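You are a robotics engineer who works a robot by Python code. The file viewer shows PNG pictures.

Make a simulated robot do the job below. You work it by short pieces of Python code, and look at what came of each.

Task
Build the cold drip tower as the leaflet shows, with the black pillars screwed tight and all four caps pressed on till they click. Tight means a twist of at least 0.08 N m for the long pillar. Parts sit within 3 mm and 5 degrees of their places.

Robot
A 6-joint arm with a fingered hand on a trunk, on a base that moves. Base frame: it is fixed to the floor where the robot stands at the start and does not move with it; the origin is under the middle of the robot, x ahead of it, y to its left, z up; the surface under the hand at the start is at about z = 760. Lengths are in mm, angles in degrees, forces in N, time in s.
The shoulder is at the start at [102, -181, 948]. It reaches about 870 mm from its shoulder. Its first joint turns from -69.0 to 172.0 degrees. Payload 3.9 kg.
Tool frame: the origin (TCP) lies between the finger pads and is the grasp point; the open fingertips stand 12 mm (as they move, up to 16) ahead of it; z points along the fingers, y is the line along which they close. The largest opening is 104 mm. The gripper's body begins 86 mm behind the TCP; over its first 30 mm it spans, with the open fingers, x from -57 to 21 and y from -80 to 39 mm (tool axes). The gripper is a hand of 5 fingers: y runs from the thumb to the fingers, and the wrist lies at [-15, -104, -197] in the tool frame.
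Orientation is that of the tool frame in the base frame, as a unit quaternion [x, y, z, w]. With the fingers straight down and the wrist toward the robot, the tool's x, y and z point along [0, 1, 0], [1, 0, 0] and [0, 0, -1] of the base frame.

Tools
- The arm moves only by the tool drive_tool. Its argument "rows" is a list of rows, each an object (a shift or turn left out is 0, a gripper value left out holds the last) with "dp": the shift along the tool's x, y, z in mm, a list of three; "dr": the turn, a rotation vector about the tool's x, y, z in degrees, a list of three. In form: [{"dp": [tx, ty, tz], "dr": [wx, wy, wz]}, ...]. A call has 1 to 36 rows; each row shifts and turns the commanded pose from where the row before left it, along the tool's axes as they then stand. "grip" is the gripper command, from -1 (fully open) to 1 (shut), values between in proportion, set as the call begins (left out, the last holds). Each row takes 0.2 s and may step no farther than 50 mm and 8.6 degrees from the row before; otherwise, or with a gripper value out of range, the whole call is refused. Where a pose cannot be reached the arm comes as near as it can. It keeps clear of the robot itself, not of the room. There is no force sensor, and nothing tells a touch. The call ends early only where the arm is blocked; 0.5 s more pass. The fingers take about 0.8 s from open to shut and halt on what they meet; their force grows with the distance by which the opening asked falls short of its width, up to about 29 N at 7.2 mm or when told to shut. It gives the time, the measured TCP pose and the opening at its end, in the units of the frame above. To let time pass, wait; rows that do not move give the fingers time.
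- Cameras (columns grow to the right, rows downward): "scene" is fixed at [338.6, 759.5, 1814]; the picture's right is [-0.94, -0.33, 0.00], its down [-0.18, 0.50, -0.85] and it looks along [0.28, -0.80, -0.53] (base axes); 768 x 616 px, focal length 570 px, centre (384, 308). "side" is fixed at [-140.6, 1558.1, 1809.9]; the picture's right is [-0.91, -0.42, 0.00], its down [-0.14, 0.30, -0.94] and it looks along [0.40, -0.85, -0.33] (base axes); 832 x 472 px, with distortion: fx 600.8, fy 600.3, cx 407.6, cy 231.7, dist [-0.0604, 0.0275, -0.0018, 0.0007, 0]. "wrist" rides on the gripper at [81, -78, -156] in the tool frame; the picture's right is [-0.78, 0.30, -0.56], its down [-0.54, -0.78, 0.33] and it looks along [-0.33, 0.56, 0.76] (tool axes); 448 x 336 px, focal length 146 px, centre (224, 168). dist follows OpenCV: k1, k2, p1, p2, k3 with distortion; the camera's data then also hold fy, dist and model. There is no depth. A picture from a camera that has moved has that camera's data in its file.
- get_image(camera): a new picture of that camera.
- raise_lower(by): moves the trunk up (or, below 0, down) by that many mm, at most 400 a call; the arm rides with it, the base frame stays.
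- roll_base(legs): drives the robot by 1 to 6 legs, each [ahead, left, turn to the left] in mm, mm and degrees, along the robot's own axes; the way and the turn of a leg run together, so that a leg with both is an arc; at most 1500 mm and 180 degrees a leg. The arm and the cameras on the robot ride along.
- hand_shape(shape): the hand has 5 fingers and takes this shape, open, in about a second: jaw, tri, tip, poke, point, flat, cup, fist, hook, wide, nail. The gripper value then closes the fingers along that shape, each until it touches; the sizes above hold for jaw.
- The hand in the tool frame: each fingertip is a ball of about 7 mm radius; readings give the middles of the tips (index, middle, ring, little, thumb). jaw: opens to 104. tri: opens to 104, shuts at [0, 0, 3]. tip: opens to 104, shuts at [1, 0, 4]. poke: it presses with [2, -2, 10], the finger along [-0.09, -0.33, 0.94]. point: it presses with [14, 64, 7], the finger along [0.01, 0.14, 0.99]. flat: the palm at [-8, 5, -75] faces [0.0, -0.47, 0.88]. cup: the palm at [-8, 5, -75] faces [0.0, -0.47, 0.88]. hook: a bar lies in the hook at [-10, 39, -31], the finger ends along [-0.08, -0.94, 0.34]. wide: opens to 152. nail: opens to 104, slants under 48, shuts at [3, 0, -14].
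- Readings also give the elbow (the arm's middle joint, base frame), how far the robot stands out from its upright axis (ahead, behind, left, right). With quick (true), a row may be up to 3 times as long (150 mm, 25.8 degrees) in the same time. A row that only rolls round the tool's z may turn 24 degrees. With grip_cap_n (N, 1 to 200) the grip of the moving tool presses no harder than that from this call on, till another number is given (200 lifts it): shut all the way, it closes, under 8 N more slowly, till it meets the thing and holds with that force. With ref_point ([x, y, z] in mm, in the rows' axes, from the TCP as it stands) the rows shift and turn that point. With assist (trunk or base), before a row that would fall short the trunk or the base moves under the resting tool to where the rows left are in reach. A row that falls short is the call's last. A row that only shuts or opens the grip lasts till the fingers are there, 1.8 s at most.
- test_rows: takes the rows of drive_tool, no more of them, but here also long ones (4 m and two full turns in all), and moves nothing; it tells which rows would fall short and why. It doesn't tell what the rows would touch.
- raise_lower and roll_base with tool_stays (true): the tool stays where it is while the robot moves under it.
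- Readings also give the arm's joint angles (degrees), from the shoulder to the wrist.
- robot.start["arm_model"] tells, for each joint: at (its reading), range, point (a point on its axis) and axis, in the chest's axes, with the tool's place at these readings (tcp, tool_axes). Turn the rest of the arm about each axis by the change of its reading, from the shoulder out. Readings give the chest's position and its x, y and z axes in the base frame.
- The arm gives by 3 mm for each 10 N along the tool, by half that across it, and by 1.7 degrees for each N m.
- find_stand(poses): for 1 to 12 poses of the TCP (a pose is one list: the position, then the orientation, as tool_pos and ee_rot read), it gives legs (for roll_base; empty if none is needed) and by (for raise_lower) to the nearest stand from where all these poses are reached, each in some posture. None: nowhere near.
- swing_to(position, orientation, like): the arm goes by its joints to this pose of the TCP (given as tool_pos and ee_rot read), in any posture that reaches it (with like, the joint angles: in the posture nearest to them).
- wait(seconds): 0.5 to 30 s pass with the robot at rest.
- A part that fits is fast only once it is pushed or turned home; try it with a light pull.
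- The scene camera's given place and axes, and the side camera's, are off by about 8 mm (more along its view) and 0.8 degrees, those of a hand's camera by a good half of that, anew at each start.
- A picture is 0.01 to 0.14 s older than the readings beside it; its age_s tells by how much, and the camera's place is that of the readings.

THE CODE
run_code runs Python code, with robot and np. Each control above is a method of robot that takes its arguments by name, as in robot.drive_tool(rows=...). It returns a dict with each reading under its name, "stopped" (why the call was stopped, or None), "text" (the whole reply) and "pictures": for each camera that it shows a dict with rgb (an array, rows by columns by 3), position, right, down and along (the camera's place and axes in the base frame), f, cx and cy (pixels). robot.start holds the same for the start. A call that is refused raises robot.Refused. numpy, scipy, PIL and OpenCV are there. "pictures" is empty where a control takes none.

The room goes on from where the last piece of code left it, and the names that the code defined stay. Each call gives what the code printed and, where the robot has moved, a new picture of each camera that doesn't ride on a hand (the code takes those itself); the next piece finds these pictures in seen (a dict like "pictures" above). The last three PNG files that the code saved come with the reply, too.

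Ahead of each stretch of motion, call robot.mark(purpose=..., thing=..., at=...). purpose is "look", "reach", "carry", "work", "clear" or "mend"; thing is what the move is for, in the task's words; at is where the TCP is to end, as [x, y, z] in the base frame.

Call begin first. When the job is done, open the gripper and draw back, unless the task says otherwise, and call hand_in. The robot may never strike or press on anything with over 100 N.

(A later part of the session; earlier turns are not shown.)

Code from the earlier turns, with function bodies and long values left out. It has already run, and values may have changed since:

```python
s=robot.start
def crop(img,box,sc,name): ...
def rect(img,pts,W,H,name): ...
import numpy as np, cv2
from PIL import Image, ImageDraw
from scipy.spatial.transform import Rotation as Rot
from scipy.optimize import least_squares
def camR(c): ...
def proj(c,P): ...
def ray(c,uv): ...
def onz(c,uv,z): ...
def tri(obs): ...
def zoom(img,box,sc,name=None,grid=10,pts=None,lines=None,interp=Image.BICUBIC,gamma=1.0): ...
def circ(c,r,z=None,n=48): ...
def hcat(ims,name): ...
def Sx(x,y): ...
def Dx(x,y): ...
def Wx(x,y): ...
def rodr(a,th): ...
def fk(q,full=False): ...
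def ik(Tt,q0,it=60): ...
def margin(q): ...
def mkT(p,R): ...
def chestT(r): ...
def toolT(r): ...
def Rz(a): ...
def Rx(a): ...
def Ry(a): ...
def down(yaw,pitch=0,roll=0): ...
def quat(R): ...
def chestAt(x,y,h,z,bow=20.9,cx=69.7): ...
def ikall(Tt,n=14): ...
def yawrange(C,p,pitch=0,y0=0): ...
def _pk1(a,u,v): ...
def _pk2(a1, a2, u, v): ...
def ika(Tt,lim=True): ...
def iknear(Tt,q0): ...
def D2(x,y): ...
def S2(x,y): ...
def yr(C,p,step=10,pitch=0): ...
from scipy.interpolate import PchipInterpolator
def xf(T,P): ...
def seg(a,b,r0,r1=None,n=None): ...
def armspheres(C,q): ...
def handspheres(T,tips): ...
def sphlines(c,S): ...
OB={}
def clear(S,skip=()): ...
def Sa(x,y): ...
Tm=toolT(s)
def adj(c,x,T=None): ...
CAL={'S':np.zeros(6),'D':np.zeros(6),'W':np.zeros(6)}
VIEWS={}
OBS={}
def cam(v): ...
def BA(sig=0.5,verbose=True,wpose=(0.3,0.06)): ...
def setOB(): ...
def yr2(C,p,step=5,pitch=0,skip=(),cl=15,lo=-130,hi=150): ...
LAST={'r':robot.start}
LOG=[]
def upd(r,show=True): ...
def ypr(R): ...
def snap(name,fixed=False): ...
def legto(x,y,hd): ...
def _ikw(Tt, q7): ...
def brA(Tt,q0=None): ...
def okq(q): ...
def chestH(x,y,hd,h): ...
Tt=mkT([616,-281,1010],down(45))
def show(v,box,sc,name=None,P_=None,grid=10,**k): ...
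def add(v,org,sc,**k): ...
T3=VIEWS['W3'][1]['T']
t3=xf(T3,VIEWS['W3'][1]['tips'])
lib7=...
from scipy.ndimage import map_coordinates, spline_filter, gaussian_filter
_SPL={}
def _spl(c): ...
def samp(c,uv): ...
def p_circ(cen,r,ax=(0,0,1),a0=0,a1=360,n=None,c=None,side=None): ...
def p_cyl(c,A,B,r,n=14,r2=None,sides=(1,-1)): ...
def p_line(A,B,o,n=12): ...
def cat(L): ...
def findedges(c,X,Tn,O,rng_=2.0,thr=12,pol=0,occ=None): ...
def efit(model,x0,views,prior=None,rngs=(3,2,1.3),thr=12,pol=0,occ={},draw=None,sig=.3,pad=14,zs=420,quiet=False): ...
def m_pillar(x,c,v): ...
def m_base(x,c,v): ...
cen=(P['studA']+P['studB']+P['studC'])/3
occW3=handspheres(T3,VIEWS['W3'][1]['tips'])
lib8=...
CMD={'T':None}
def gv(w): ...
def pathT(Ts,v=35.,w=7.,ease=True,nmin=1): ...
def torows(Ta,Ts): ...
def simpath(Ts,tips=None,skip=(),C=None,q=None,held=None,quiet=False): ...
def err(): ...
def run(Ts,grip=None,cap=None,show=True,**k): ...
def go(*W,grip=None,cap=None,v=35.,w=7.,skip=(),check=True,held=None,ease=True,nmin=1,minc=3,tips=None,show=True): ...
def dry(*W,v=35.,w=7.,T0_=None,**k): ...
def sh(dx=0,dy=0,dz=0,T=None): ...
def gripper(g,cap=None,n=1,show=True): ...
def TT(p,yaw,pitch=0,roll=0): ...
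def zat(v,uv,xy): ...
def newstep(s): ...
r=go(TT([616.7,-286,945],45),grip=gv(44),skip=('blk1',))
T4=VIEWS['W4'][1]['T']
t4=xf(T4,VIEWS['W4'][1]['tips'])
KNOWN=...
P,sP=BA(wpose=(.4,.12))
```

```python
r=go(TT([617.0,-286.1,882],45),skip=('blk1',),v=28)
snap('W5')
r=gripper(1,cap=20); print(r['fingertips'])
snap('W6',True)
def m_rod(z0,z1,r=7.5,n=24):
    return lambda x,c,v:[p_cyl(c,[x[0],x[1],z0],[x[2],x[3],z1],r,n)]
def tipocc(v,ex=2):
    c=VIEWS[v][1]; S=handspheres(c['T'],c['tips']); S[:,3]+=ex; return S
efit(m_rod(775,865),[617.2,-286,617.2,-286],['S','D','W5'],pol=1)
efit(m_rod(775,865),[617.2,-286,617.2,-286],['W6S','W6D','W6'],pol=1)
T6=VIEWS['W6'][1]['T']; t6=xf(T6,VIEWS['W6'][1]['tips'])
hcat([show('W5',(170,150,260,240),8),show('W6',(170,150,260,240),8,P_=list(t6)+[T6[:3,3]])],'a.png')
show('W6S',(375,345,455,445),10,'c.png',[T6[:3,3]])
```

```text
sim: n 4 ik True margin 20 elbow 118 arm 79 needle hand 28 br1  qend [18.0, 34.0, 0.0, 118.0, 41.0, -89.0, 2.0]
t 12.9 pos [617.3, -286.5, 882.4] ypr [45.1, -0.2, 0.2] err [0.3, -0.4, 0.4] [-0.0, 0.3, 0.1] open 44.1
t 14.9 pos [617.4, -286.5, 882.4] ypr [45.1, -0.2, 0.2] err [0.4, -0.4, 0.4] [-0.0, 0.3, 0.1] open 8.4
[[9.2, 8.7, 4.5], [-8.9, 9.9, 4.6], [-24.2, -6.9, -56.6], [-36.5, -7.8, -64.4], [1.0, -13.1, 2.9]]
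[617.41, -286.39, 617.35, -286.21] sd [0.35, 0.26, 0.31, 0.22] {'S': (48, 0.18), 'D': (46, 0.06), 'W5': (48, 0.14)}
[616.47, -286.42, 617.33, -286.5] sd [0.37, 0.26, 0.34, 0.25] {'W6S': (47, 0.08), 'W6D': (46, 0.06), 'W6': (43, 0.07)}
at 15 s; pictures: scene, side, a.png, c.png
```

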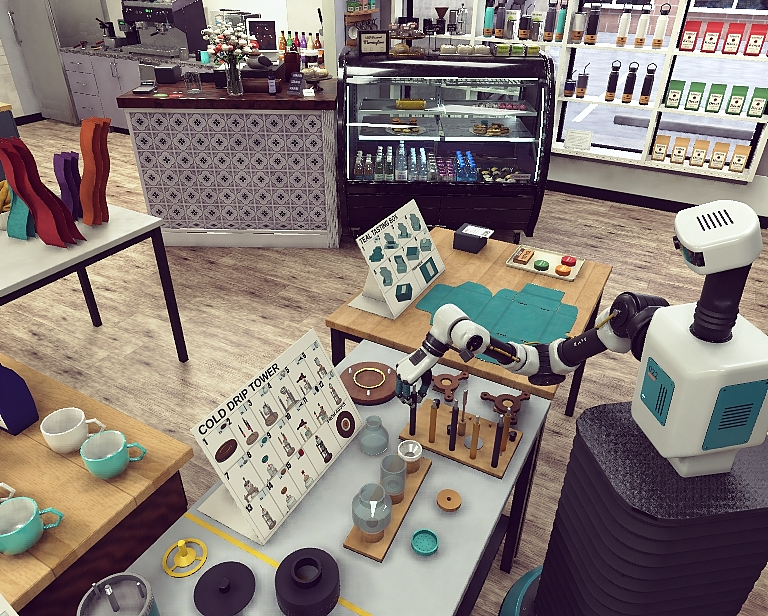

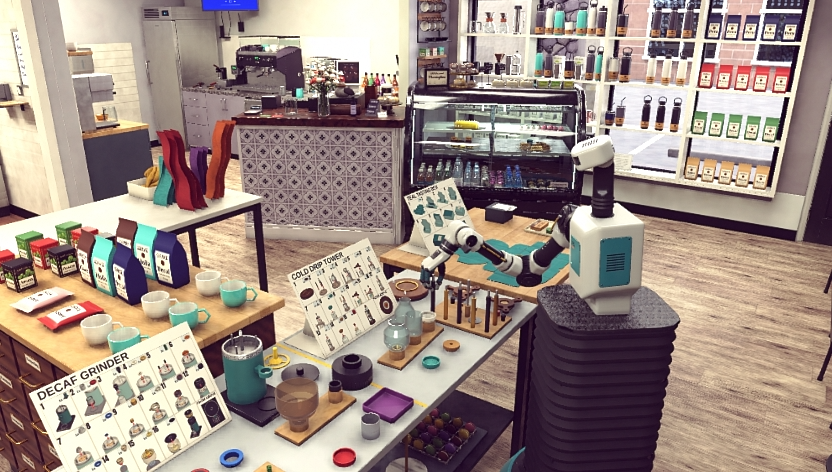

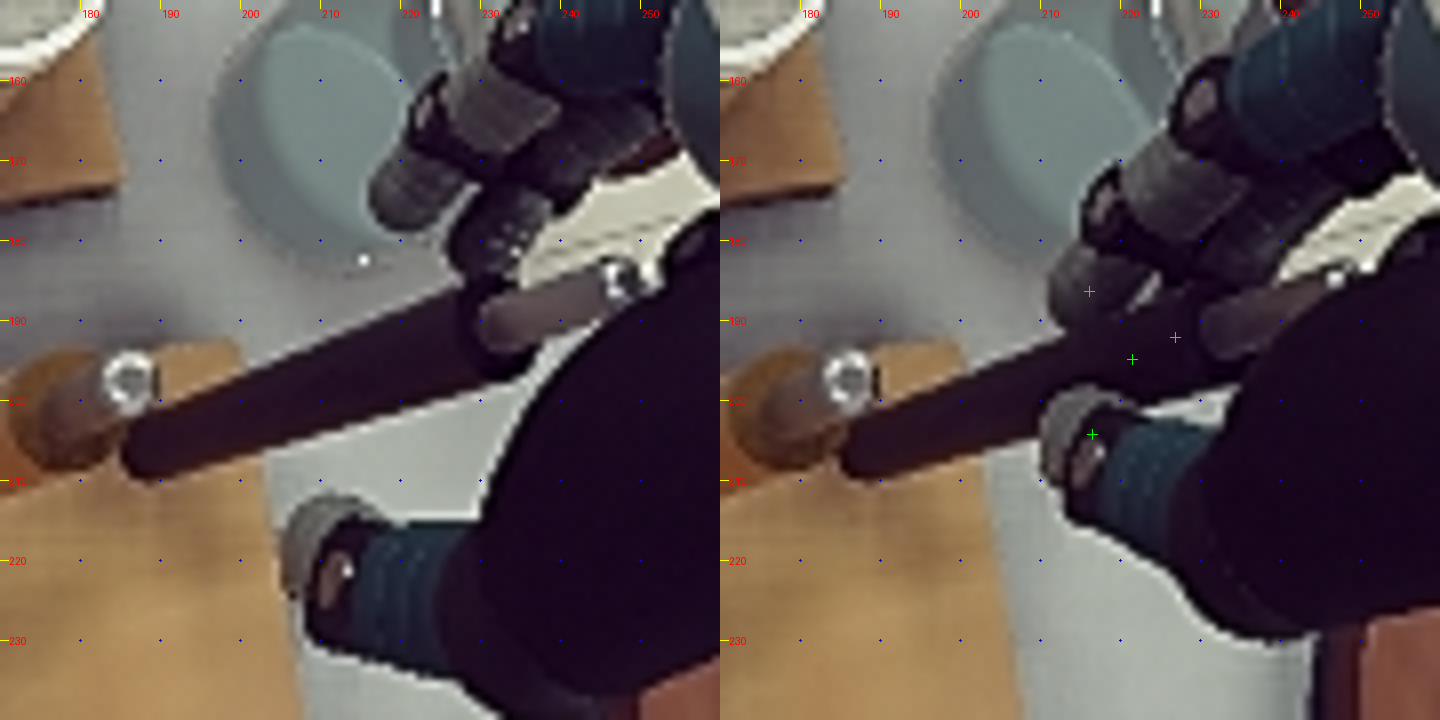

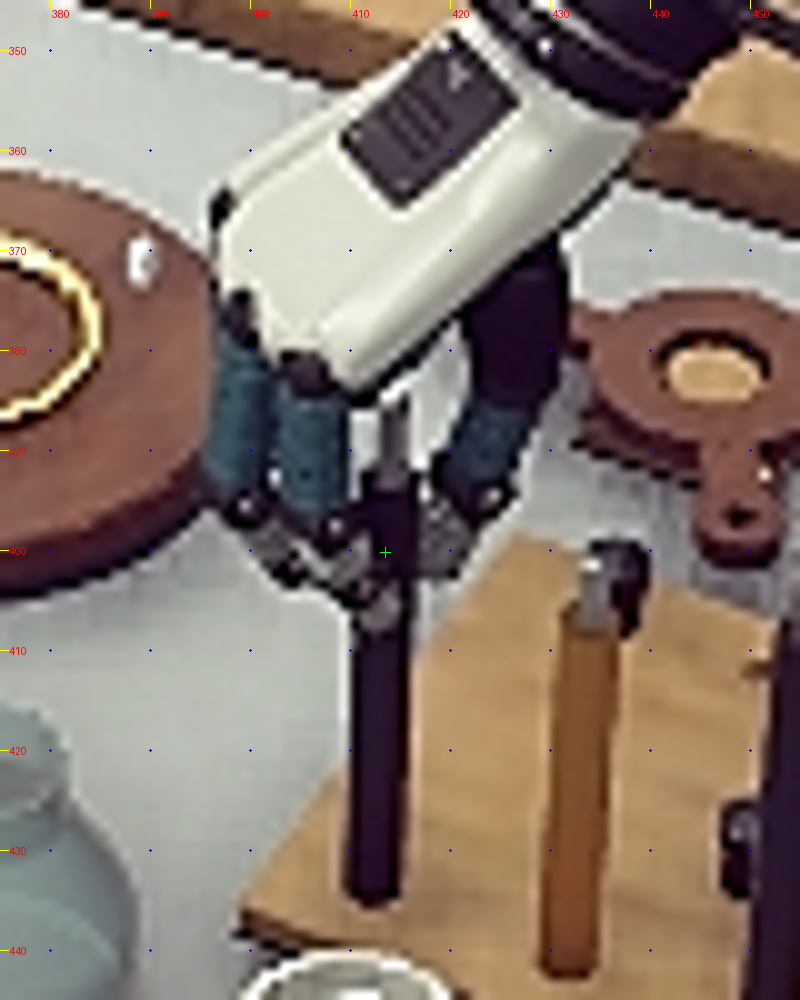

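```python
robot.mark(purpose='carry',thing='black pillar',at=[859,-454,895])
OB.pop('blk1')
HP=seg([0,0,-45],[0,0,108],7.5)
Tmid=TT([820,-428,930],30)
dry(sh(dz=35),sh(25,-15,50),Tmid,held=HP)
Cn=chestH(32.9,-236.9,36,200)
print(simpath([Tmid,TT([859,-454,918],40),TT([859,-454,895],40)]+[TT([859,-454,892],a) for a in range(40,-65,-10)],C=Cn,q=brA(np.linalg.inv(Cn)@Tmid)))
r=go(sh(dz=35),sh(25,-15,50),Tmid,held=HP,v=30); print(r['fingertips'])
snap('W7',True)
r=upd(robot.roll_base(legs=[[0,0,8]],tool_stays=True)); print(r['robot x, y, heading'],err())
snap('W8',True)
hcat([show('W7',(150,150,270,260),6,P_=list(P.values())),show('W8',(150,150,270,260),6,P_=list(P.values()))],'a.png')
show('W8S',(330,310,420,410),10,'c.png',list(P.values()))
```

```text
sim: n 10 ik True margin 22 elbow 61 arm 88 needle hand 31 br1 held 26 table qend [55.0, 39.0, 0.0, 61.0, 39.0, -81.0, -20.0]
sim: n 14 ik False margin 0 elbow 2 arm 98 needle hand 32 leaflet  qend [53.0, 47.0, 0.0, 53.0, -164.0, 79.0, 172.0]
(False, np.float64(98.11334637289312), np.float64(31.647659980693035), array([  53.1,   46.7,    0. ,   52.8, -164. ,   79.3,  172. ]))
sim: n 11 ik True margin 21 elbow 61 arm 87 needle hand 30 br1 held 24 table qend [55.0, 39.0, 0.0, 61.0, 39.0, -81.0, -20.0]
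t 17.8 pos [819.2, -426.7, 930.4] ypr [30.0, -0.2, 0.0] err [-0.8, 1.3, 0.4] [-0.0, 0.2, -0.0] open 7.4
[[8.4, 9.5, 4.3], [-9.4, 8.8, 3.8], [-24.5, -3.9, -66.3], [-36.9, -5.6, -70.1], [1.1, -12.2, 1.8]]
t 19.7 pos [819.4, -428.2, 930.7] ypr [29.8, -0.3, 0.2] open 7.5 q [38.8, 55.8, 0.0, 72.1, 54.0, -76.6, -9.2]  
[34.0, -237.1, 36.2] (array([-0.6, -0.2,  0.7]), array([ 0.1,  0.4, -0.2]))
at 20 s; pictures: scene, side, a.png, c.png
```

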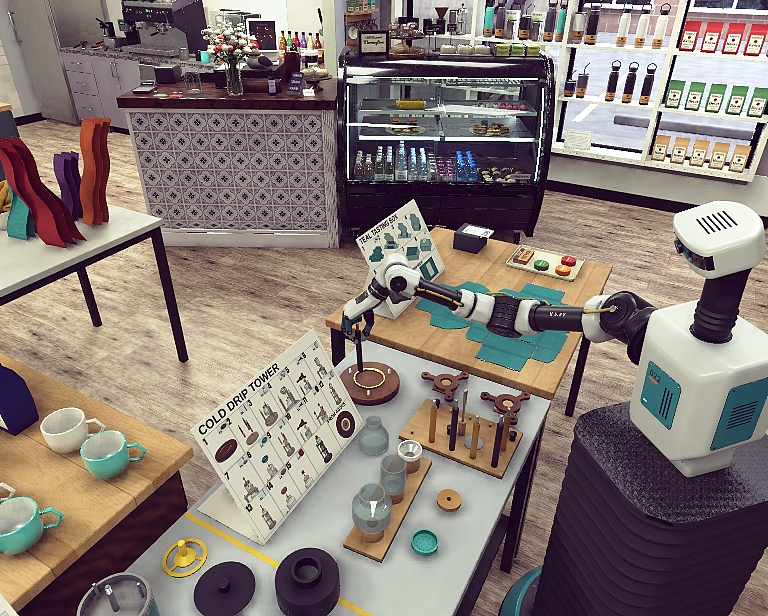

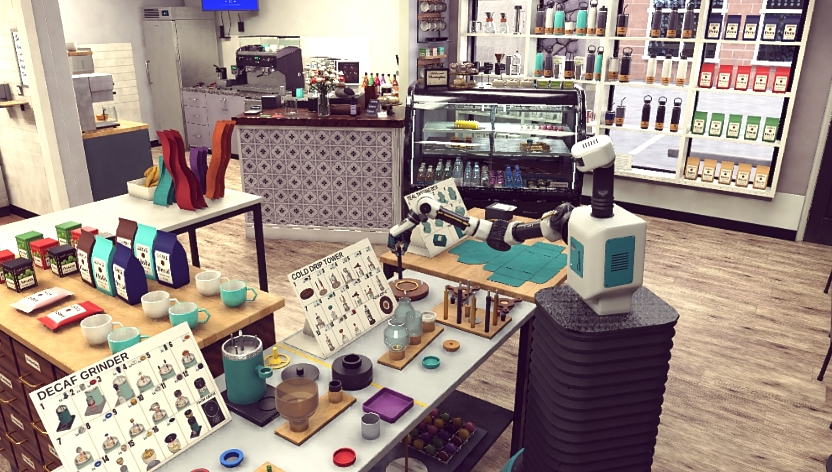

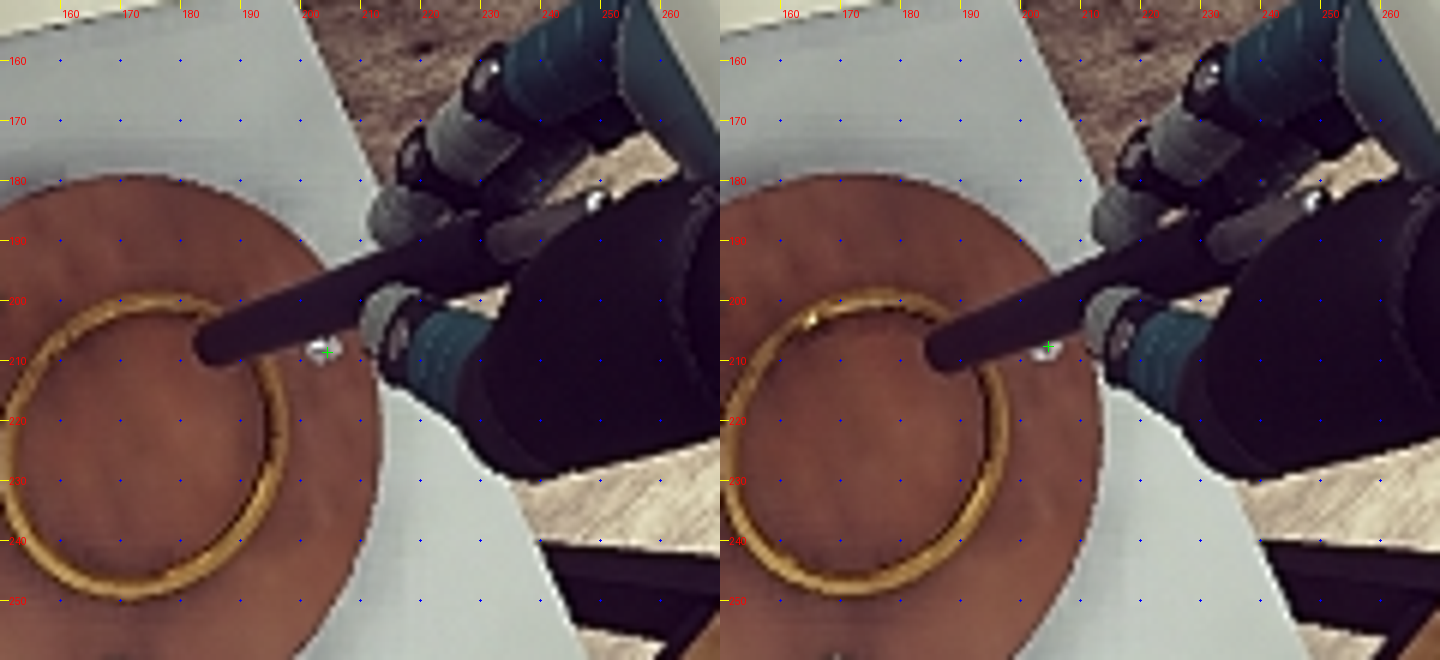

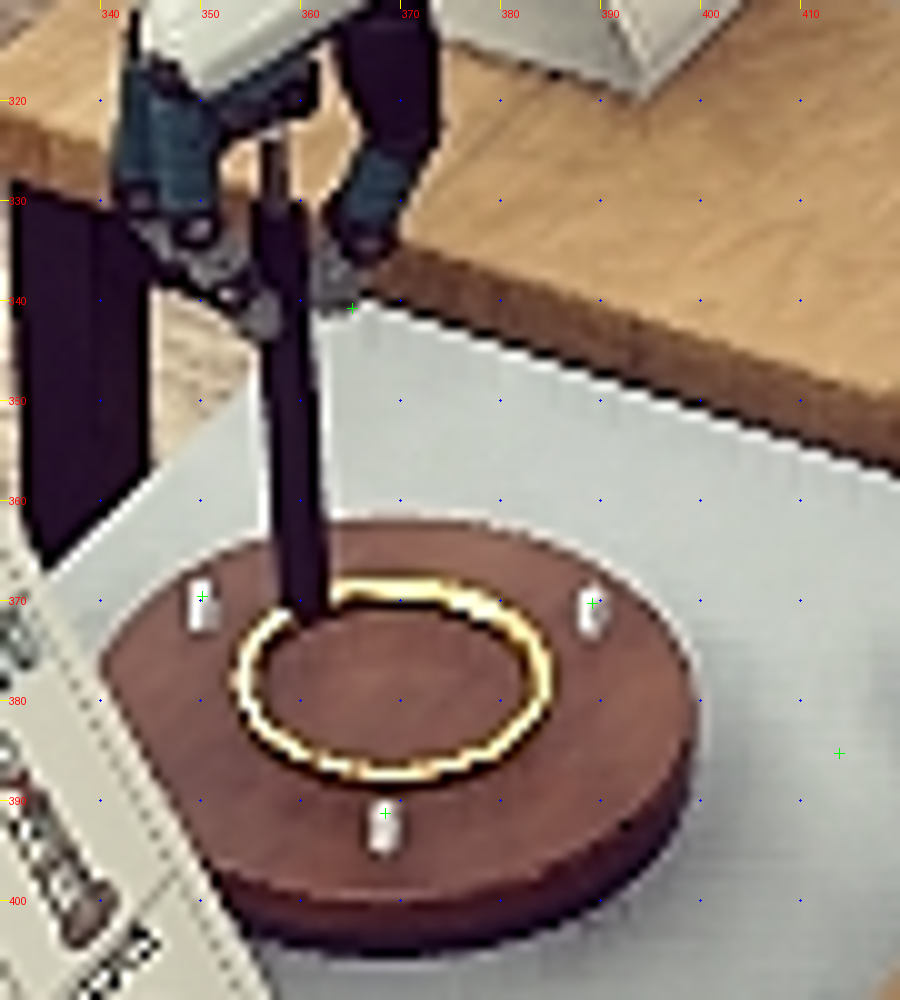

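```python
def m_held(T,L=114,r=7.5,a=18,end=True):
    """x: offset at the TCP (tool x,y), offset at the lower end (tool x,y), length below the TCP"""
    def m(x,c,v):
        A=xf(T,[x[0],x[1],0]); B=xf(T,[x[2],x[3],x[4]]); ax=(B-A)/np.linalg.norm(B-A)
        L_=[p_cyl(c,A+ax*a,B-ax*3,r,26)]
        if end: L_.append(p_circ(B,r,-ax,c=c,side='near',a1=60,n=7))
        return L_
    return m
for v in ('W7','W8'):
    T=VIEWS[v][1]['T']
    x=efit(m_held(T),[0,0,3,-4,114],[v,v+'S',v+'D'],pol=1,draw='a.png' if v=='W7' else 'b.png',thr=8,rngs=(3,2,1.5,1.2))
    A=xf(T,[x[0],x[1],0]); B=xf(T,x[2:5]); print(A,B,np.degrees((B-A)[:2]/114))
show('W8',(110,160,230,290),8,'c.png',list(P.values()))
```

```text
[0.37, 1.15, 2.97, -1.8, 111.65] sd [0.58, 0.42, 0.52, 0.33, 0.85] {'W7': (55, 0.2), 'W7S': (58, 0.18), 'W7D': (51, 0.08)}
[ 820.  -425.8  930.4] [ 815.8 -425.1  818.8] [-2.1  0.3]
[-0.96, 1.31, -0.66, -2.39, 110.91] sd [0.53, 0.38, 0.41, 0.26, 0.72] {'W8': (56, 0.18), 'W8S': (56, 0.18), 'W8D': (51, 0.09)}
[ 821.  -428.4  930.7] [ 817.  -429.8  819.8] [-2.  -0.7]
at 20 s; pictures: a.png, b.png, c.png
```

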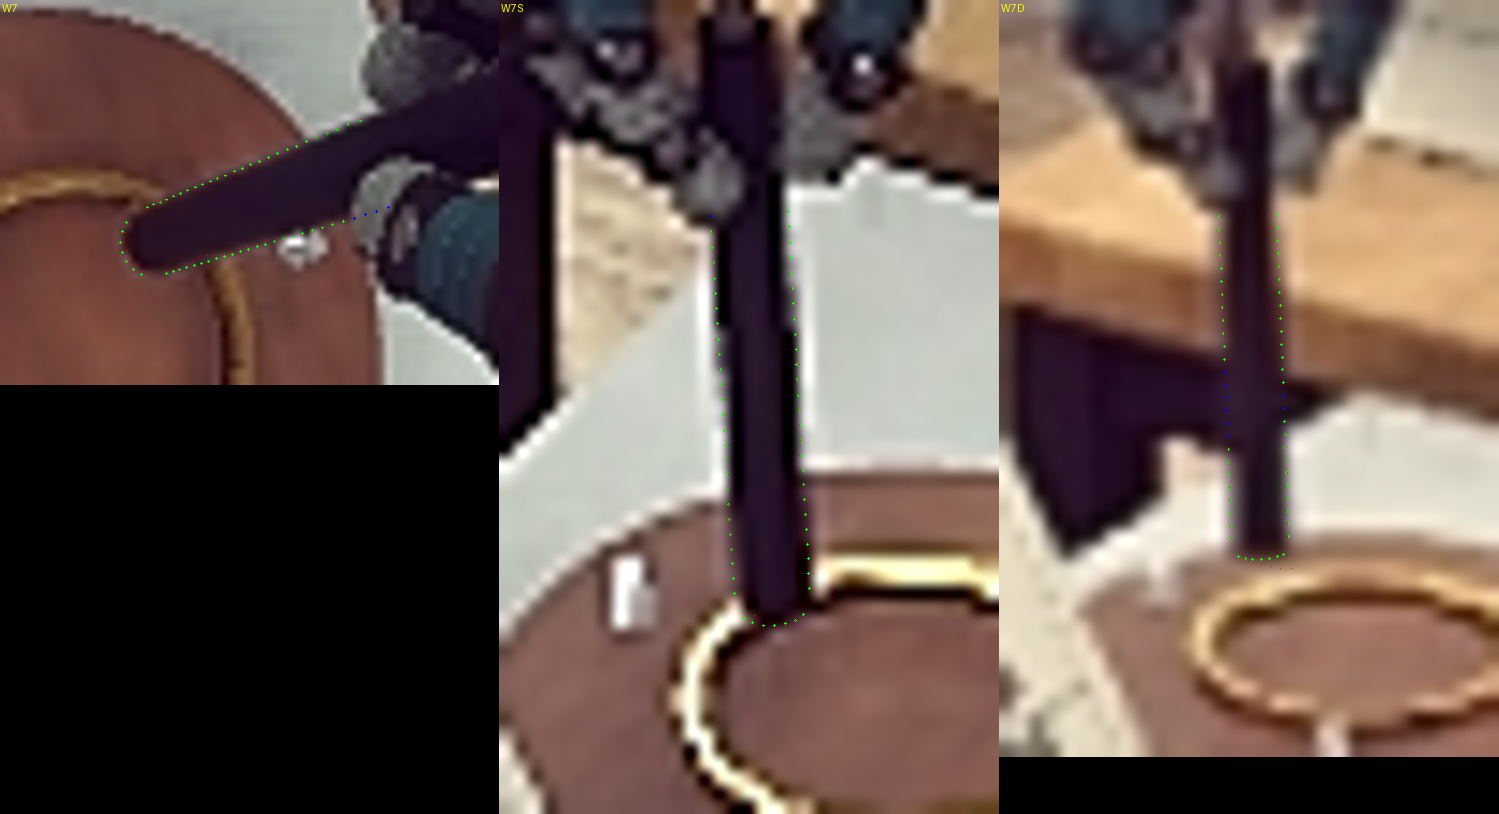

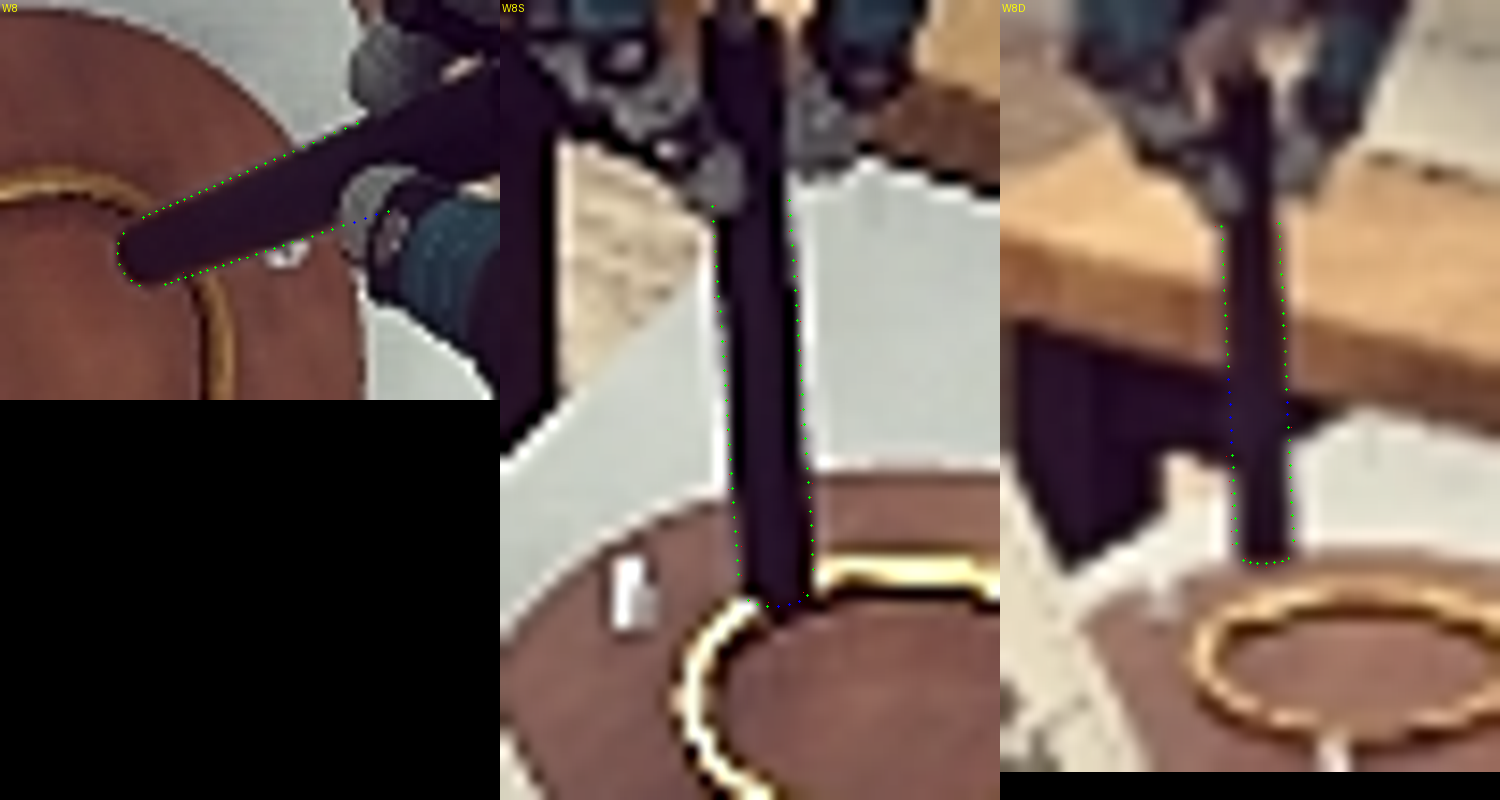

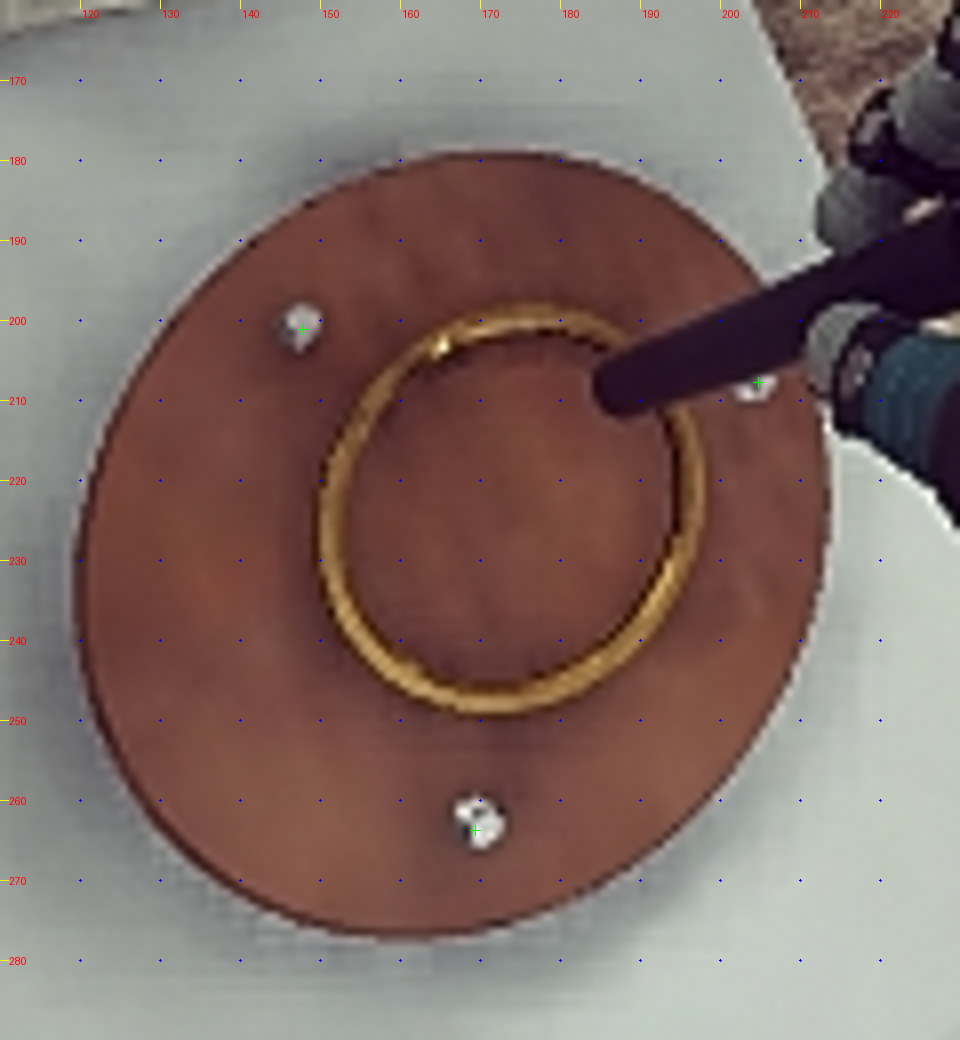

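```python
def studxy(xb): return [np.array([xb[0]+xb[5]*np.cos(np.radians(xb[6]+120*k)),xb[1]+xb[5]*np.sin(np.radians(xb[6]+120*k))]) for k in range(3)]
def m_base2(x,c,v):
    L=[p_circ(x[:3],x[3],c=c,side='far',a1=95,n=40),p_circ([x[0],x[1],x[4]],x[3],c=c,side='near',a1=75,n=30)]
    return L
def rodocc(v,xx=None):
    T=VIEWS[v][1]['T']; S=np.array(seg([0,0,-45],[0,-2,108],11)); S[:,:3]=xf(T,S[:,:3]); return np.vstack([tipocc(v),S])
xb=efit(m_base2,[794,-441.7,779.7,87.5,759],['S','D','W0','W2','W4','W7','W8'],pol=1,occ={'W4':tipocc('W4'),'W7':rodocc('W7'),'W8':rodocc('W8')})
for v in ('W7','W8'): efit(m_base2,xb,[v],prior=[9,9,.01,.01,.01],pol=1,occ={v:rodocc(v)})
efit(m_base2,xb,['S'],prior=[9,9,.01,.01,.01],pol=1)
def m_studs(x,c,v):
    L=[]
    for p in studxy(np.r_[xb[:5],x[0],x[1]]):
        L+=[p_cyl(c,[*p,xb[2]+2],[*p,x[3]-1],x[2],4),p_circ([*p,x[3]],x[2],c=c,side='far',a1=75,n=6),p_circ([*p,xb[2]],x[2],c=c,side='near',a1=75,n=6)]
    return L
xs=efit(m_studs,[66,-11,4,792],['S','W0','W4','W7','W8'],pol=-1,occ={'W4':tipocc('W4'),'W7':rodocc('W7'),'W8':rodocc('W8')},rngs=(1.5,1.2,1),draw='a.png',pad=5)
BS=np.r_[xb[:5],xs[0],xs[1]]; print(studxy(BS))
ims=[]
for v in ('W7','W8','S'):
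    c=cam(v)
    for p in studxy(BS):
        u=proj(c,[*p,786]).astype(int); ims.append(zoom(c,(u[0]-7,u[1]-7,u[0]+8,u[1]+8),11,grid=0,lines=[proj(c,circ([*p,xs[3]],xs[2])),(proj(c,circ([*p,xb[2]],xs[2])),(0,0,255))]))
hcat(ims,'b.png')
```

```text
[795.28, -441.12, 780.68, 87.49, 759.49] sd [0.2, 0.16, 0.45, 0.19, 0.42] {'S': (63, 0.28), 'D': (55, 0.16), 'W0': (70, 0.33), 'W2': (70, 0.33), 'W4': (31, 0.06), 'W7': (54, 0.23), 'W8': (56, 0.15)}
[795.69, -440.68, 780.68, 87.49, 759.49] sd [0.21, 0.2, 0.01, 0.01, 0.01] {'W7': (54, 0.07)}
[795.1, -441.12, 780.68, 87.49, 759.49] sd [0.21, 0.21, 0.02, 0.02, 0.01] {'W8': (56, 0.18)}
[794.02, -440.76, 780.68, 87.49, 759.49] sd [0.32, 0.38, 0.01, 0.01, 0.01] {'S': (62, 0.07)}
[65.08, -11.02, 3.04, 793.79] sd [0.14, 0.15, 0.12, 0.53] {'S': (59, 0.25), 'W0': (56, 0.37), 'W4': (20, 0.13), 'W7': (38, 0.24), 'W8': (39, 0.24)}
[array([ 859.2, -453.6]), array([ 774.1, -379.6]), array([ 752.6, -490.2])]
at 20 s; pictures: a.png, b.png
```

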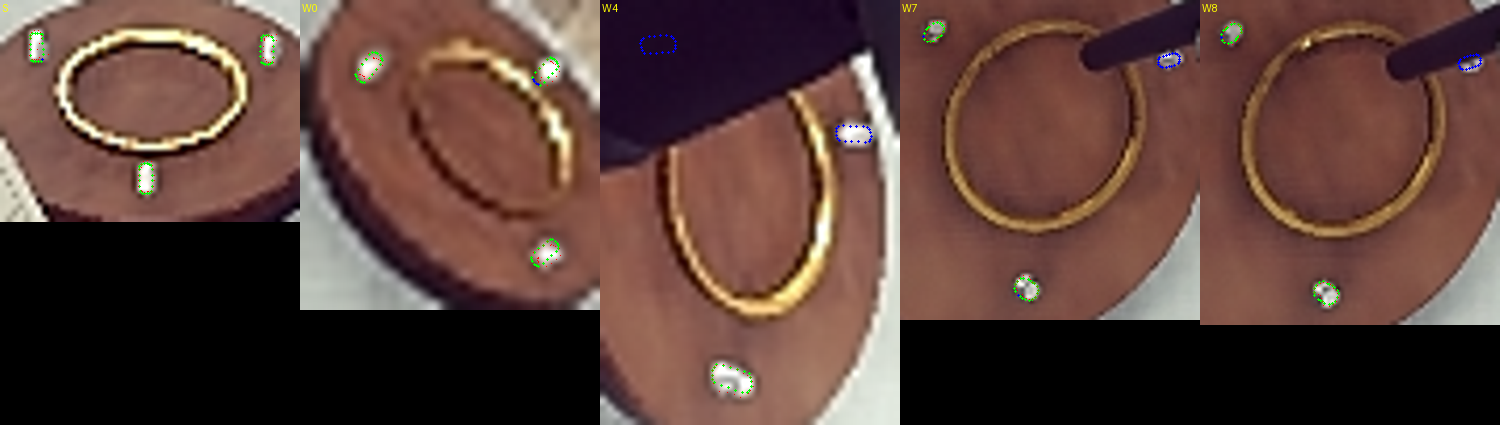

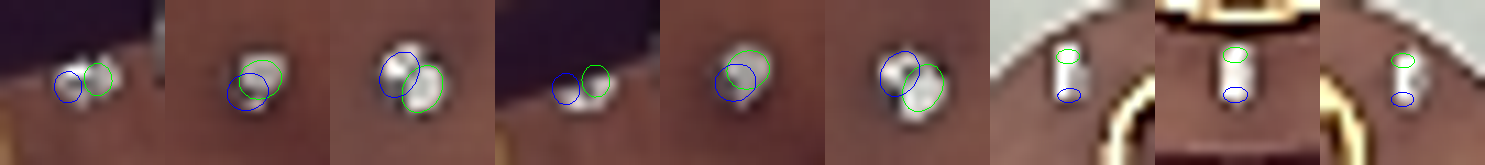

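```python
lib9 = r'''
DV={}
def cam(v): k,c=VIEWS[v]; return adj(c,CAL[k]+DV.get(v,0))
def gfit(items,rngs=(1.8,1.3),sig=.5,wp=(.35,.1),known=True):
    """items: dicts name, model, x, prior, views, pol, occ"""
    vs=sorted({v for it in items for v in it['views']}); wv=[v for v in vs if VIEWS[v][0]=='W']
    pr={'S':np.r_[6,6,10,.6,.6,.6],'D':np.r_[6,6,10,.6,.6,.6],'W':np.r_[3,3,5,.35,.35,.35]}
    offs=np.cumsum([18+6*len(wv)]+[len(it['x']) for it in items])
    x=np.concatenate([CAL[k] for k in 'SDW']+[DV.get(v,np.zeros(6)) for v in wv]+[np.array(it['x'],float) for it in items]); x0=x.copy()
    def cams(x): return {v:adj(VIEWS[v][1],x[6*'SDW'.index(VIEWS[v][0]):][:6]+(x[18+6*wv.index(v):][:6] if v in wv else 0)) for v in vs}
    blocks=[(i,v) for i,it in enumerate(items) for v in it['views']]
    for rg in rngs:
        cs=cams(x); E={}
        for i,v in blocks:
            it=items[i]; E[i,v]=findedges(cs[v],*cat(it['model'](x[offs[i]:offs[i+1]],cs[v],v)),rg,14,it.get('pol',0),it.get('occ',{}).get(v))
        for step in range(4):
            cs=cams(x); H=np.zeros((len(x),len(x))); g=np.zeros(len(x)); meds={}
            def addblock(idx,J,r,w): H[np.ix_(idx,idx)]+=(J*w[:,None]).T@J; g[idx]+=(J*w[:,None]).T@r
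            def camJ(v,X,c0):
                k=VIEWS[v][0]; base=x[6*'SDW'.index(k):][:6]+(x[18+6*wv.index(v):][:6] if v in wv else 0); u0=proj(c0,X)
                return u0,np.stack([(proj(adj(VIEWS[v][1],base+np.eye(6)[j]*.01),X)-u0)/.01 for j in range(6)],-1)
            for i,v in blocks:
                it=items[i]; e,n,w=E[i,v]; xi=x[offs[i]:offs[i+1]]; X=cat(it['model'](xi,cs[v],v))[0]
                u0,Jc=camJ(v,X,cs[v]); r=((u0-e)*n).sum(1); Jc=(Jc*n[:,:,None]).sum(1)
                Jo=np.stack([(((proj(cs[v],cat(it['model'](xi+np.eye(len(xi))[j]*.01,cs[v],v))[0])-u0)*n).sum(1))/.01 for j in range(len(xi))],1)
                k0=6*'SDW'.index(VIEWS[v][0]); idx=list(range(k0,k0+6)); J=[Jc]
                if v in wv: k1=18+6*wv.index(v); idx+=list(range(k1,k1+6)); J.append(Jc)
                idx+=list(range(offs[i],offs[i+1])); J.append(Jo)
                addblock(np.array(idx),np.hstack(J),r,w**2/sig**2/(1+(r/.4)**2)); meds.setdefault(v,[]).extend(np.abs(r[w>0]))
            if known:
                for v,X,uv,sg in KNOWN:
                    if v not in vs: continue
                    u0,Jc=camJ(v,np.array([X]),cs[v]); k0=6*'SDW'.index(VIEWS[v][0]); addblock(np.arange(k0,k0+6),Jc[0],u0[0]-np.array(uv),np.full(2,1/sg**2))
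            p=np.concatenate([pr[k] for k in 'SDW']+[np.r_[[wp[0]]*3,[wp[1]]*3]]*len(wv)+[np.array(it['prior'],float) for it in items])
            m=x0.copy(); m[:offs[0]]=0; H+=np.diag(1/p**2); g+=(x-m)/p**2
            x=x-np.linalg.solve(H,g)
    sd=np.sqrt(np.diag(np.linalg.inv(H)))
    for i,k in enumerate('SDW'): CAL[k]=x[6*i:6*i+6].copy(); print(k,np.round(CAL[k],2).tolist(),np.round(sd[6*i:6*i+6],2).tolist())
    for i,v in enumerate(wv): DV[v]=x[18+6*i:24+6*i].copy()
    print({v:round(float(np.median(m)),2) for v,m in meds.items()}); print({v:np.round(DV[v],2).tolist() for v in wv})
    for i,it in enumerate(items): it['x']=x[offs[i]:offs[i+1]].copy(); print(it['name'],np.round(it['x'],2).tolist(),np.round(sd[offs[i]:offs[i+1]],1).tolist())
'''
open('/workdir/lib9.py','w').write(lib9); exec(lib9)
def m_pil(z0,z1): return lambda x,c,v:[p_cyl(c,[x[0],x[1],z0],[x[0],x[1],z1],x[2],20)]
def m_disc(x,c,v): return [p_circ(x[:3],x[3],n=40)]
def m_thick(x,c,v): return [p_circ(x[:3],x[3],c=c,side='far',a1=88,n=24)]
allocc={v:(rodocc(v) if v in('W7','W8') else tipocc(v)) for v in VIEWS if VIEWS[v][0]=='W' and 'T' in VIEWS[v][1]}
allocc['W0']=handspheres(Tm,s['fingertips'])
xl=efit(m_thick,[*P['lid'],31],['S','D','W0','W2','W3','W4'],pol=0,draw='a.png')
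xf_=efit(m_disc,[460,-304,770,24],['W3','W4','W5'],draw='b.png',rngs=(4,3,2,1.3))
items=[dict(name='blk1',model=m_pil(778,900),x=[617.2,-286,7.5],prior=[9,9,1],views=['S','D','W0','W1','W2','W3','W4','W5'],pol=1,occ=allocc),
dict(name='blk2',model=m_pil(778,900),x=[507.4,-267.5,7.5],prior=[9,9,1],views=['S','D','W0','W1','W2'],pol=1,occ=allocc),
dict(name='blk3',model=m_pil(778,900),x=[397.4,-249,7.5],prior=[9,9,1],views=['S','D','W0','W1','W2','W3'],pol=1,occ=allocc),
dict(name='base',model=m_base2,x=xb,prior=[9]*5,views=['S','D','W0','W1','W2','W3','W4','W7','W8'],pol=1,occ=allocc),
dict(name='lid',model=m_thick,x=xl,prior=[9]*4,views=['S','D','W0','W1','W2','W3','W4','W5','W7','W8'],occ=allocc),
dict(name='filter',model=m_disc,x=xf_,prior=[9]*4,views=['W2','W3','W4','W5'],occ=allocc),
dict(name='funnel',model=m_disc,x=[*P['funnel'],28],prior=[9]*4,views=['W3','W4','W5','W7','W8'],pol=-1,occ=allocc),
dict(name='sieve',model=m_thick,x=[*P['sieve'],31],prior=[9]*4,views=['S','D','W0','W1','W2','W3','W4','W5'],occ=allocc),
]
items[-1]['x']=efit(m_thick,items[-1]['x'],['S','D','W0','W2','W3','W4'])
items[-2]['x']=efit(m_disc,items[-2]['x'],['W3','W4','W5'],pol=-1,draw='c.png')
gfit(items)
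```

```text
[476.45, -109.3, 775.53, 27.56] sd [0.22, 0.24, 0.59, 0.36] {'S': (24, 0.29), 'D': (24, 0.13), 'W0': (24, 0.29), 'W2': (24, 0.31), 'W3': (20, 0.46), 'W4': (24, 0.2)}
[460.65, -305.15, 776.05, 24.08] sd [0.45, 0.23, 2.59, 0.23] {'W3': (38, 0.19), 'W4': (37, 0.57), 'W5': (40, 0.09)}
[497.38, 13.71, 775.87, 25.69] sd [0.22, 0.21, 0.55, 0.33] {'S': (24, 0.07), 'D': (24, 0.17), 'W0': (24, 0.42), 'W2': (24, 0.32), 'W3': (24, 0.29), 'W4': (24, 0.46)}
[591.23, -179.84, 827.55, 29.03] sd [0.46, 0.55, 1.28, 0.17] {'W3': (40, 0.19), 'W4': (40, 0.28), 'W5': (40, 0.08)}
S [4.33, -3.22, -17.26, -0.09, -0.2, 0.37] [2.92, 3.39, 2.03, 0.13, 0.11, 0.11]
D [-0.25, -2.98, 8.9, 0.27, -0.12, -0.13] [4.13, 4.03, 4.35, 0.1, 0.1, 0.16]
W [2.16, 0.3, 5.08, 0.35, -0.16, -0.08] [0.6, 0.57, 1.01, 0.08, 0.08, 0.09]
{'S': 0.08, 'D': 0.07, 'W0': 0.07, 'W1': 0.09, 'W2': 0.07, 'W3': 0.08, 'W4': 0.09, 'W5': 0.1, 'W7': 0.07, 'W8': 0.14}
{'W0': [0.13, 0.15, 0.2, 0.08, -0.03, 0.13], 'W1': [-0.03, -0.01, 0.01, -0.02, 0.03, -0.01], 'W2': [-0.07, -0.09, -0.09, -0.04, 0.02, -0.02], 'W3': [0.03, -0.11, 0.47, -0.04, -0.11, -0.02], 'W4': [0.37, -0.01, -1.01, 0.02, 0.08, -0.09], 'W5': [-0.37, -0.08, 0.51, -0.05, -0.03, -0.01], 'W7': [-0.06, 0.18, -0.01, 0.08, 0.03, 0.02], 'W8': [0.03, -0.03, -0.06, -0.0, -0.01, 0.0]}
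blk1 [617.75, -285.67, 7.56] [0.7, 0.5, 0.1]
blk2 [507.19, -267.38, 7.48] [0.7, 0.6, 0.1]
blk3 [396.51, -249.07, 7.6] [0.6, 0.6, 0.1]
base [795.44, -441.15, 778.94, 87.72, 757.92] [0.9, 0.7, 1.4, 0.3, 1.1]
lid [475.24, -108.18, 774.1, 27.87] [0.6, 0.6, 1.1, 0.2]
filter [460.99, -304.96, 774.57, 24.05] [0.7, 0.6, 1.6, 0.1]
funnel [591.54, -179.3, 826.42, 29.07] [0.8, 0.8, 1.8, 0.2]
sieve [496.86, 15.27, 774.35, 25.78] [0.7, 0.7, 1.1, 0.2]
at 20 s; pictures: a.png, b.png, c.png
```

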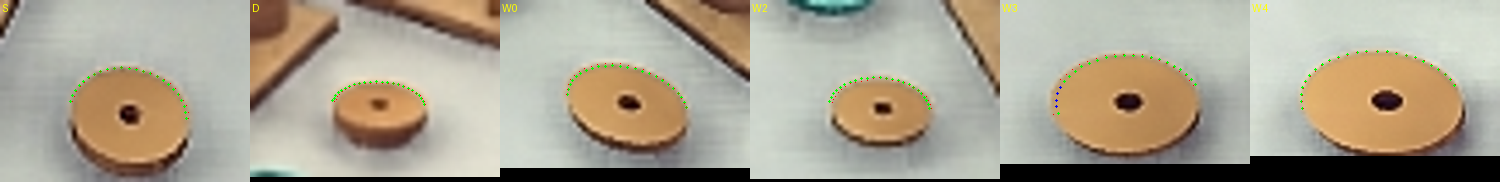

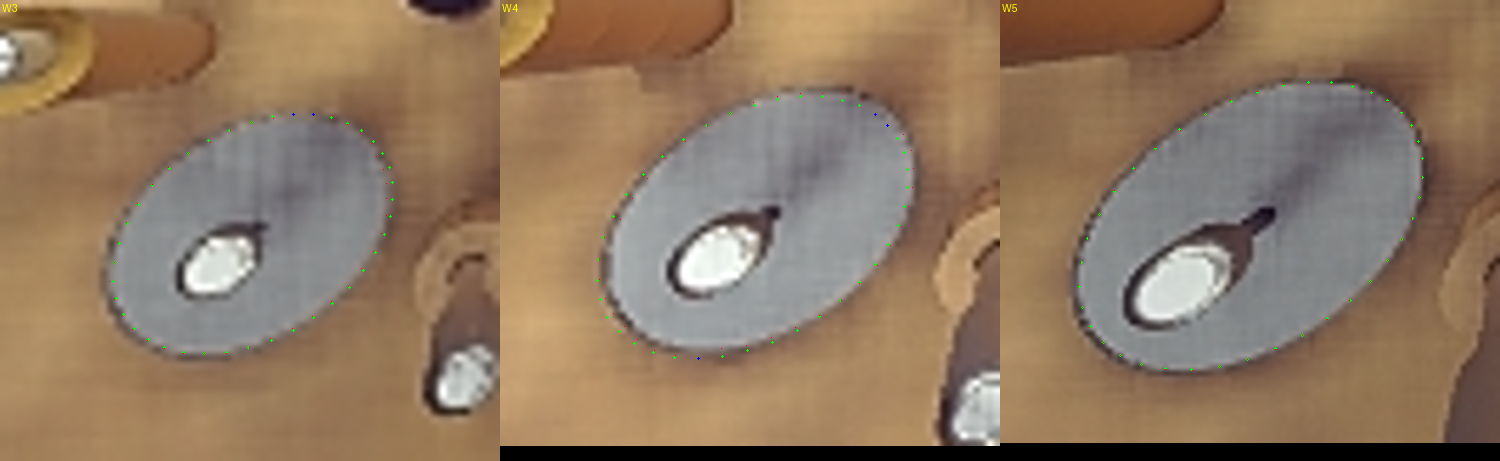

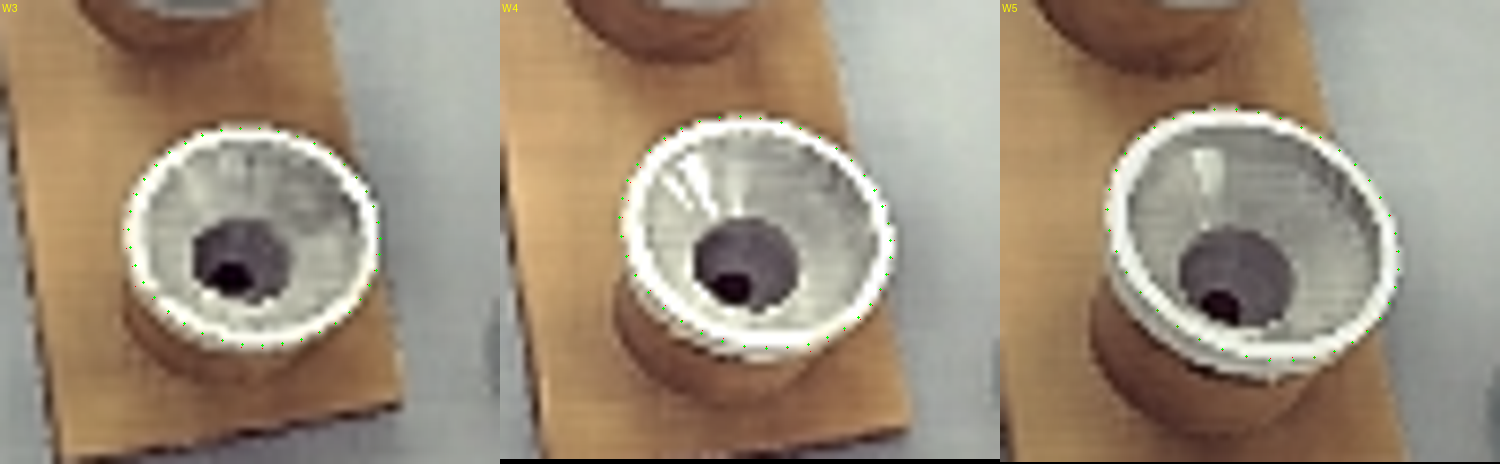

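```python
xb=items[3]['x'].copy()
xs=efit(m_studs,[65,-11,3.5,792],['S','W0','W4','W7','W8'],pol=-1,occ=allocc,rngs=(1.2,1))
BS=np.r_[xb[:5],xs[0],xs[1]]; ST=studxy(BS); print(ST)
def heldfit(v,x0=None,L=111,r=7.5,draw=None,fixed=True,occ={},prior=None,**k):
    T=VIEWS[v][1]['T']
    x=efit(m_held(T,r=r,**k),[0,1,0,-2,L] if x0 is None else x0,[v,v+'S',v+'D'] if fixed else [v],pol=1,draw=draw,thr=8,rngs=(3,2,1.5,1.2),occ=occ,prior=prior)
    A=xf(T,[x[0],x[1],0]); B=xf(T,x[2:5]); print('at TCP',A,'end',B,'lean',np.degrees((B-A)[:2]/x[4])); return x,A,B
def plumb(A,B,target,dyaw=0):
    """new commanded pose that sets the held axis A->B plumb with B at target"""
    d=(B-A)/np.linalg.norm(B-A); ax=np.cross(d,[0,0,-1]); R=Rz(dyaw)@Rot.from_rotvec(ax).as_matrix()
    M=mkT(np.array(target)-R@B,R); return M@CMD['T']
x8,A,B=heldfit('W8')
C=chestT(LAST['r'])
Th=plumb(A,B,[*ST[0],798],dyaw=6); print(Th[:3,3],ypr(Th[:3,:3]))
def turn(T,xy,a,dz=0): 
    p=np.array([xy[0],xy[1],0]); return mkT(p-Rz(a)@p+[0,0,dz],Rz(a))@T
for a0 in (0,4,8): dry(turn(Th,ST[0],a0),turn(Th,ST[0],a0,-20))
for a1 in (-80,-90,-100,-110): simpath([turn(Th,ST[0],a,-15) for a in np.linspace(0,a1,12)])
```

```text
[65.29, -11.01, 3.13, 792.6] sd [0.15, 0.16, 0.13, 0.54] {'S': (58, 0.38), 'W0': (59, 0.37), 'W4': (20, 0.11), 'W7': (36, 0.23), 'W8': (36, 0.23)}
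[array([ 859.5, -453.6]), array([ 774.2, -379.4]), array([ 752.6, -490.4])]
[-2.34, 2.8, -1.26, -1.51, 112.97] sd [0.58, 0.39, 0.44, 0.26, 0.72] {'W8': (56, 0.19), 'W8S': (57, 0.16), 'W8D': (51, 0.16)}
at TCP [ 823.  -428.8  930.7] end [ 818.  -429.9  817.7] lean [-2.5 -0.5]
[ 856.5 -453.1  910.3] [36.   2.5 -0.8]
sim: n 4 ik True margin 39 elbow 44 arm 116 needle hand 106 leaflet  qend [54.0, 50.0, 0.0, 44.0, 53.0, -70.0, -36.0]
sim: n 4 ik True margin 36 elbow 38 arm 121 needle hand 105 leaflet  qend [59.0, 49.0, 0.0, 38.0, 53.0, -72.0, -44.0]
sim: n 4 ik True margin 22 elbow 24 arm 125 needle hand 104 leaflet  qend [70.0, 48.0, 0.0, 24.0, 49.0, -71.0, -55.0]
sim: n 12 ik True margin 37 elbow 45 arm 47 needle hand 32 leaflet  qend [56.0, 34.0, 0.0, 45.0, -12.0, -78.0, 56.0]
sim: n 12 ik True margin 32 elbow 34 arm 47 needle hand 22 leaflet  qend [63.0, 32.0, 0.0, 34.0, -20.0, -79.0, 65.0]
sim: n 12 ik True margin 6 elbow 8 arm 47 needle hand 22 leaflet  qend [77.0, 30.0, 0.0, 8.0, -31.0, -72.0, 79.0]
sim: n 12 ik False margin 0 elbow 2 arm 48 needle hand 22 leaflet  qend [81.0, 29.0, 0.0, 2.0, -32.0, -76.0, 86.0]
at 20 s; pictures: none, as the robot has not moved
```

```python
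for v in ('W6','W7','W8'): print(VIEWS[v][1]['tips'].tolist())
for v in ('W6','W7'): heldfit(v)
ims=[]
for v in ('W4','W6','W7','W8'):
    c=cam(v); T=VIEWS[v][1]['T']; tp=xf(T,VIEWS[v][1]['tips'][[0,1,4]])
    ims.append(zoom(c,(200,165,250,225),7,grid=0,lines=sphlines(c,np.c_[tp,[7]*3])))
hcat(ims,'a.png')
ims=[]
for v in ('W4S','W6S','W7S','W8S'):
    c=cam(v); T=VIEWS[v][1]['T']; tp=xf(T,VIEWS[v][1]['tips'][[0,1,4]]); u=proj(c,T[:3,3]).astype(int)
    ims.append(zoom(c,(u[0]-16,u[1]-20,u[0]+16,u[1]+16),11,grid=0,lines=sphlines(c,np.c_[tp,[7]*3]),gamma=.7))
hcat(ims,'b.png')
```

```text
[[9.2, 8.7, 4.5], [-8.9, 9.9, 4.6], [-24.2, -6.9, -56.6], [-36.5, -7.8, -64.4], [1.0, -13.1, 2.9]]
[[8.4, 9.5, 4.3], [-9.4, 8.8, 3.8], [-24.5, -3.9, -66.3], [-36.9, -5.6, -70.1], [1.1, -12.2, 1.8]]
[[8.4, 9.5, 4.3], [-11.8, 9.1, 3.0], [-24.5, -3.9, -66.3], [-36.9, -5.6, -70.1], [0.0, -11.9, 2.0]]
[-0.29, 0.33, -0.03, 0.53, 113.42] sd [0.42, 0.33, 0.35, 0.25, 1.02] {'W6': (54, 0.12), 'W6S': (58, 0.18), 'W6D': (57, 0.06)}
at TCP [ 617.8 -286.5  882.4] end [ 617.3 -286.2  769. ] lean [-0.3  0.1]
[-1.58, 2.59, 1.84, -0.96, 113.76] sd [0.55, 0.41, 0.41, 0.27, 0.72] {'W7': (54, 0.09), 'W7S': (58, 0.17), 'W7D': (52, 0.18)}
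at TCP [ 822.2 -426.8  930.4] end [ 817.1 -425.7  816.6] lean [-2.6  0.6]
Traceback (most recent call last):
  File "code31", line 11, in <module>
    c=cam(v); T=VIEWS[v][1]['T']; tp=xf(T,VIEWS[v][1]['tips'][[0,1,4]]); u=proj(c,T[:3,3]).astype(int)
                                          ~~~~~~~~~~~^^^^^^^^
KeyError: 'tips'
at 20 s; pictures: a.png
```

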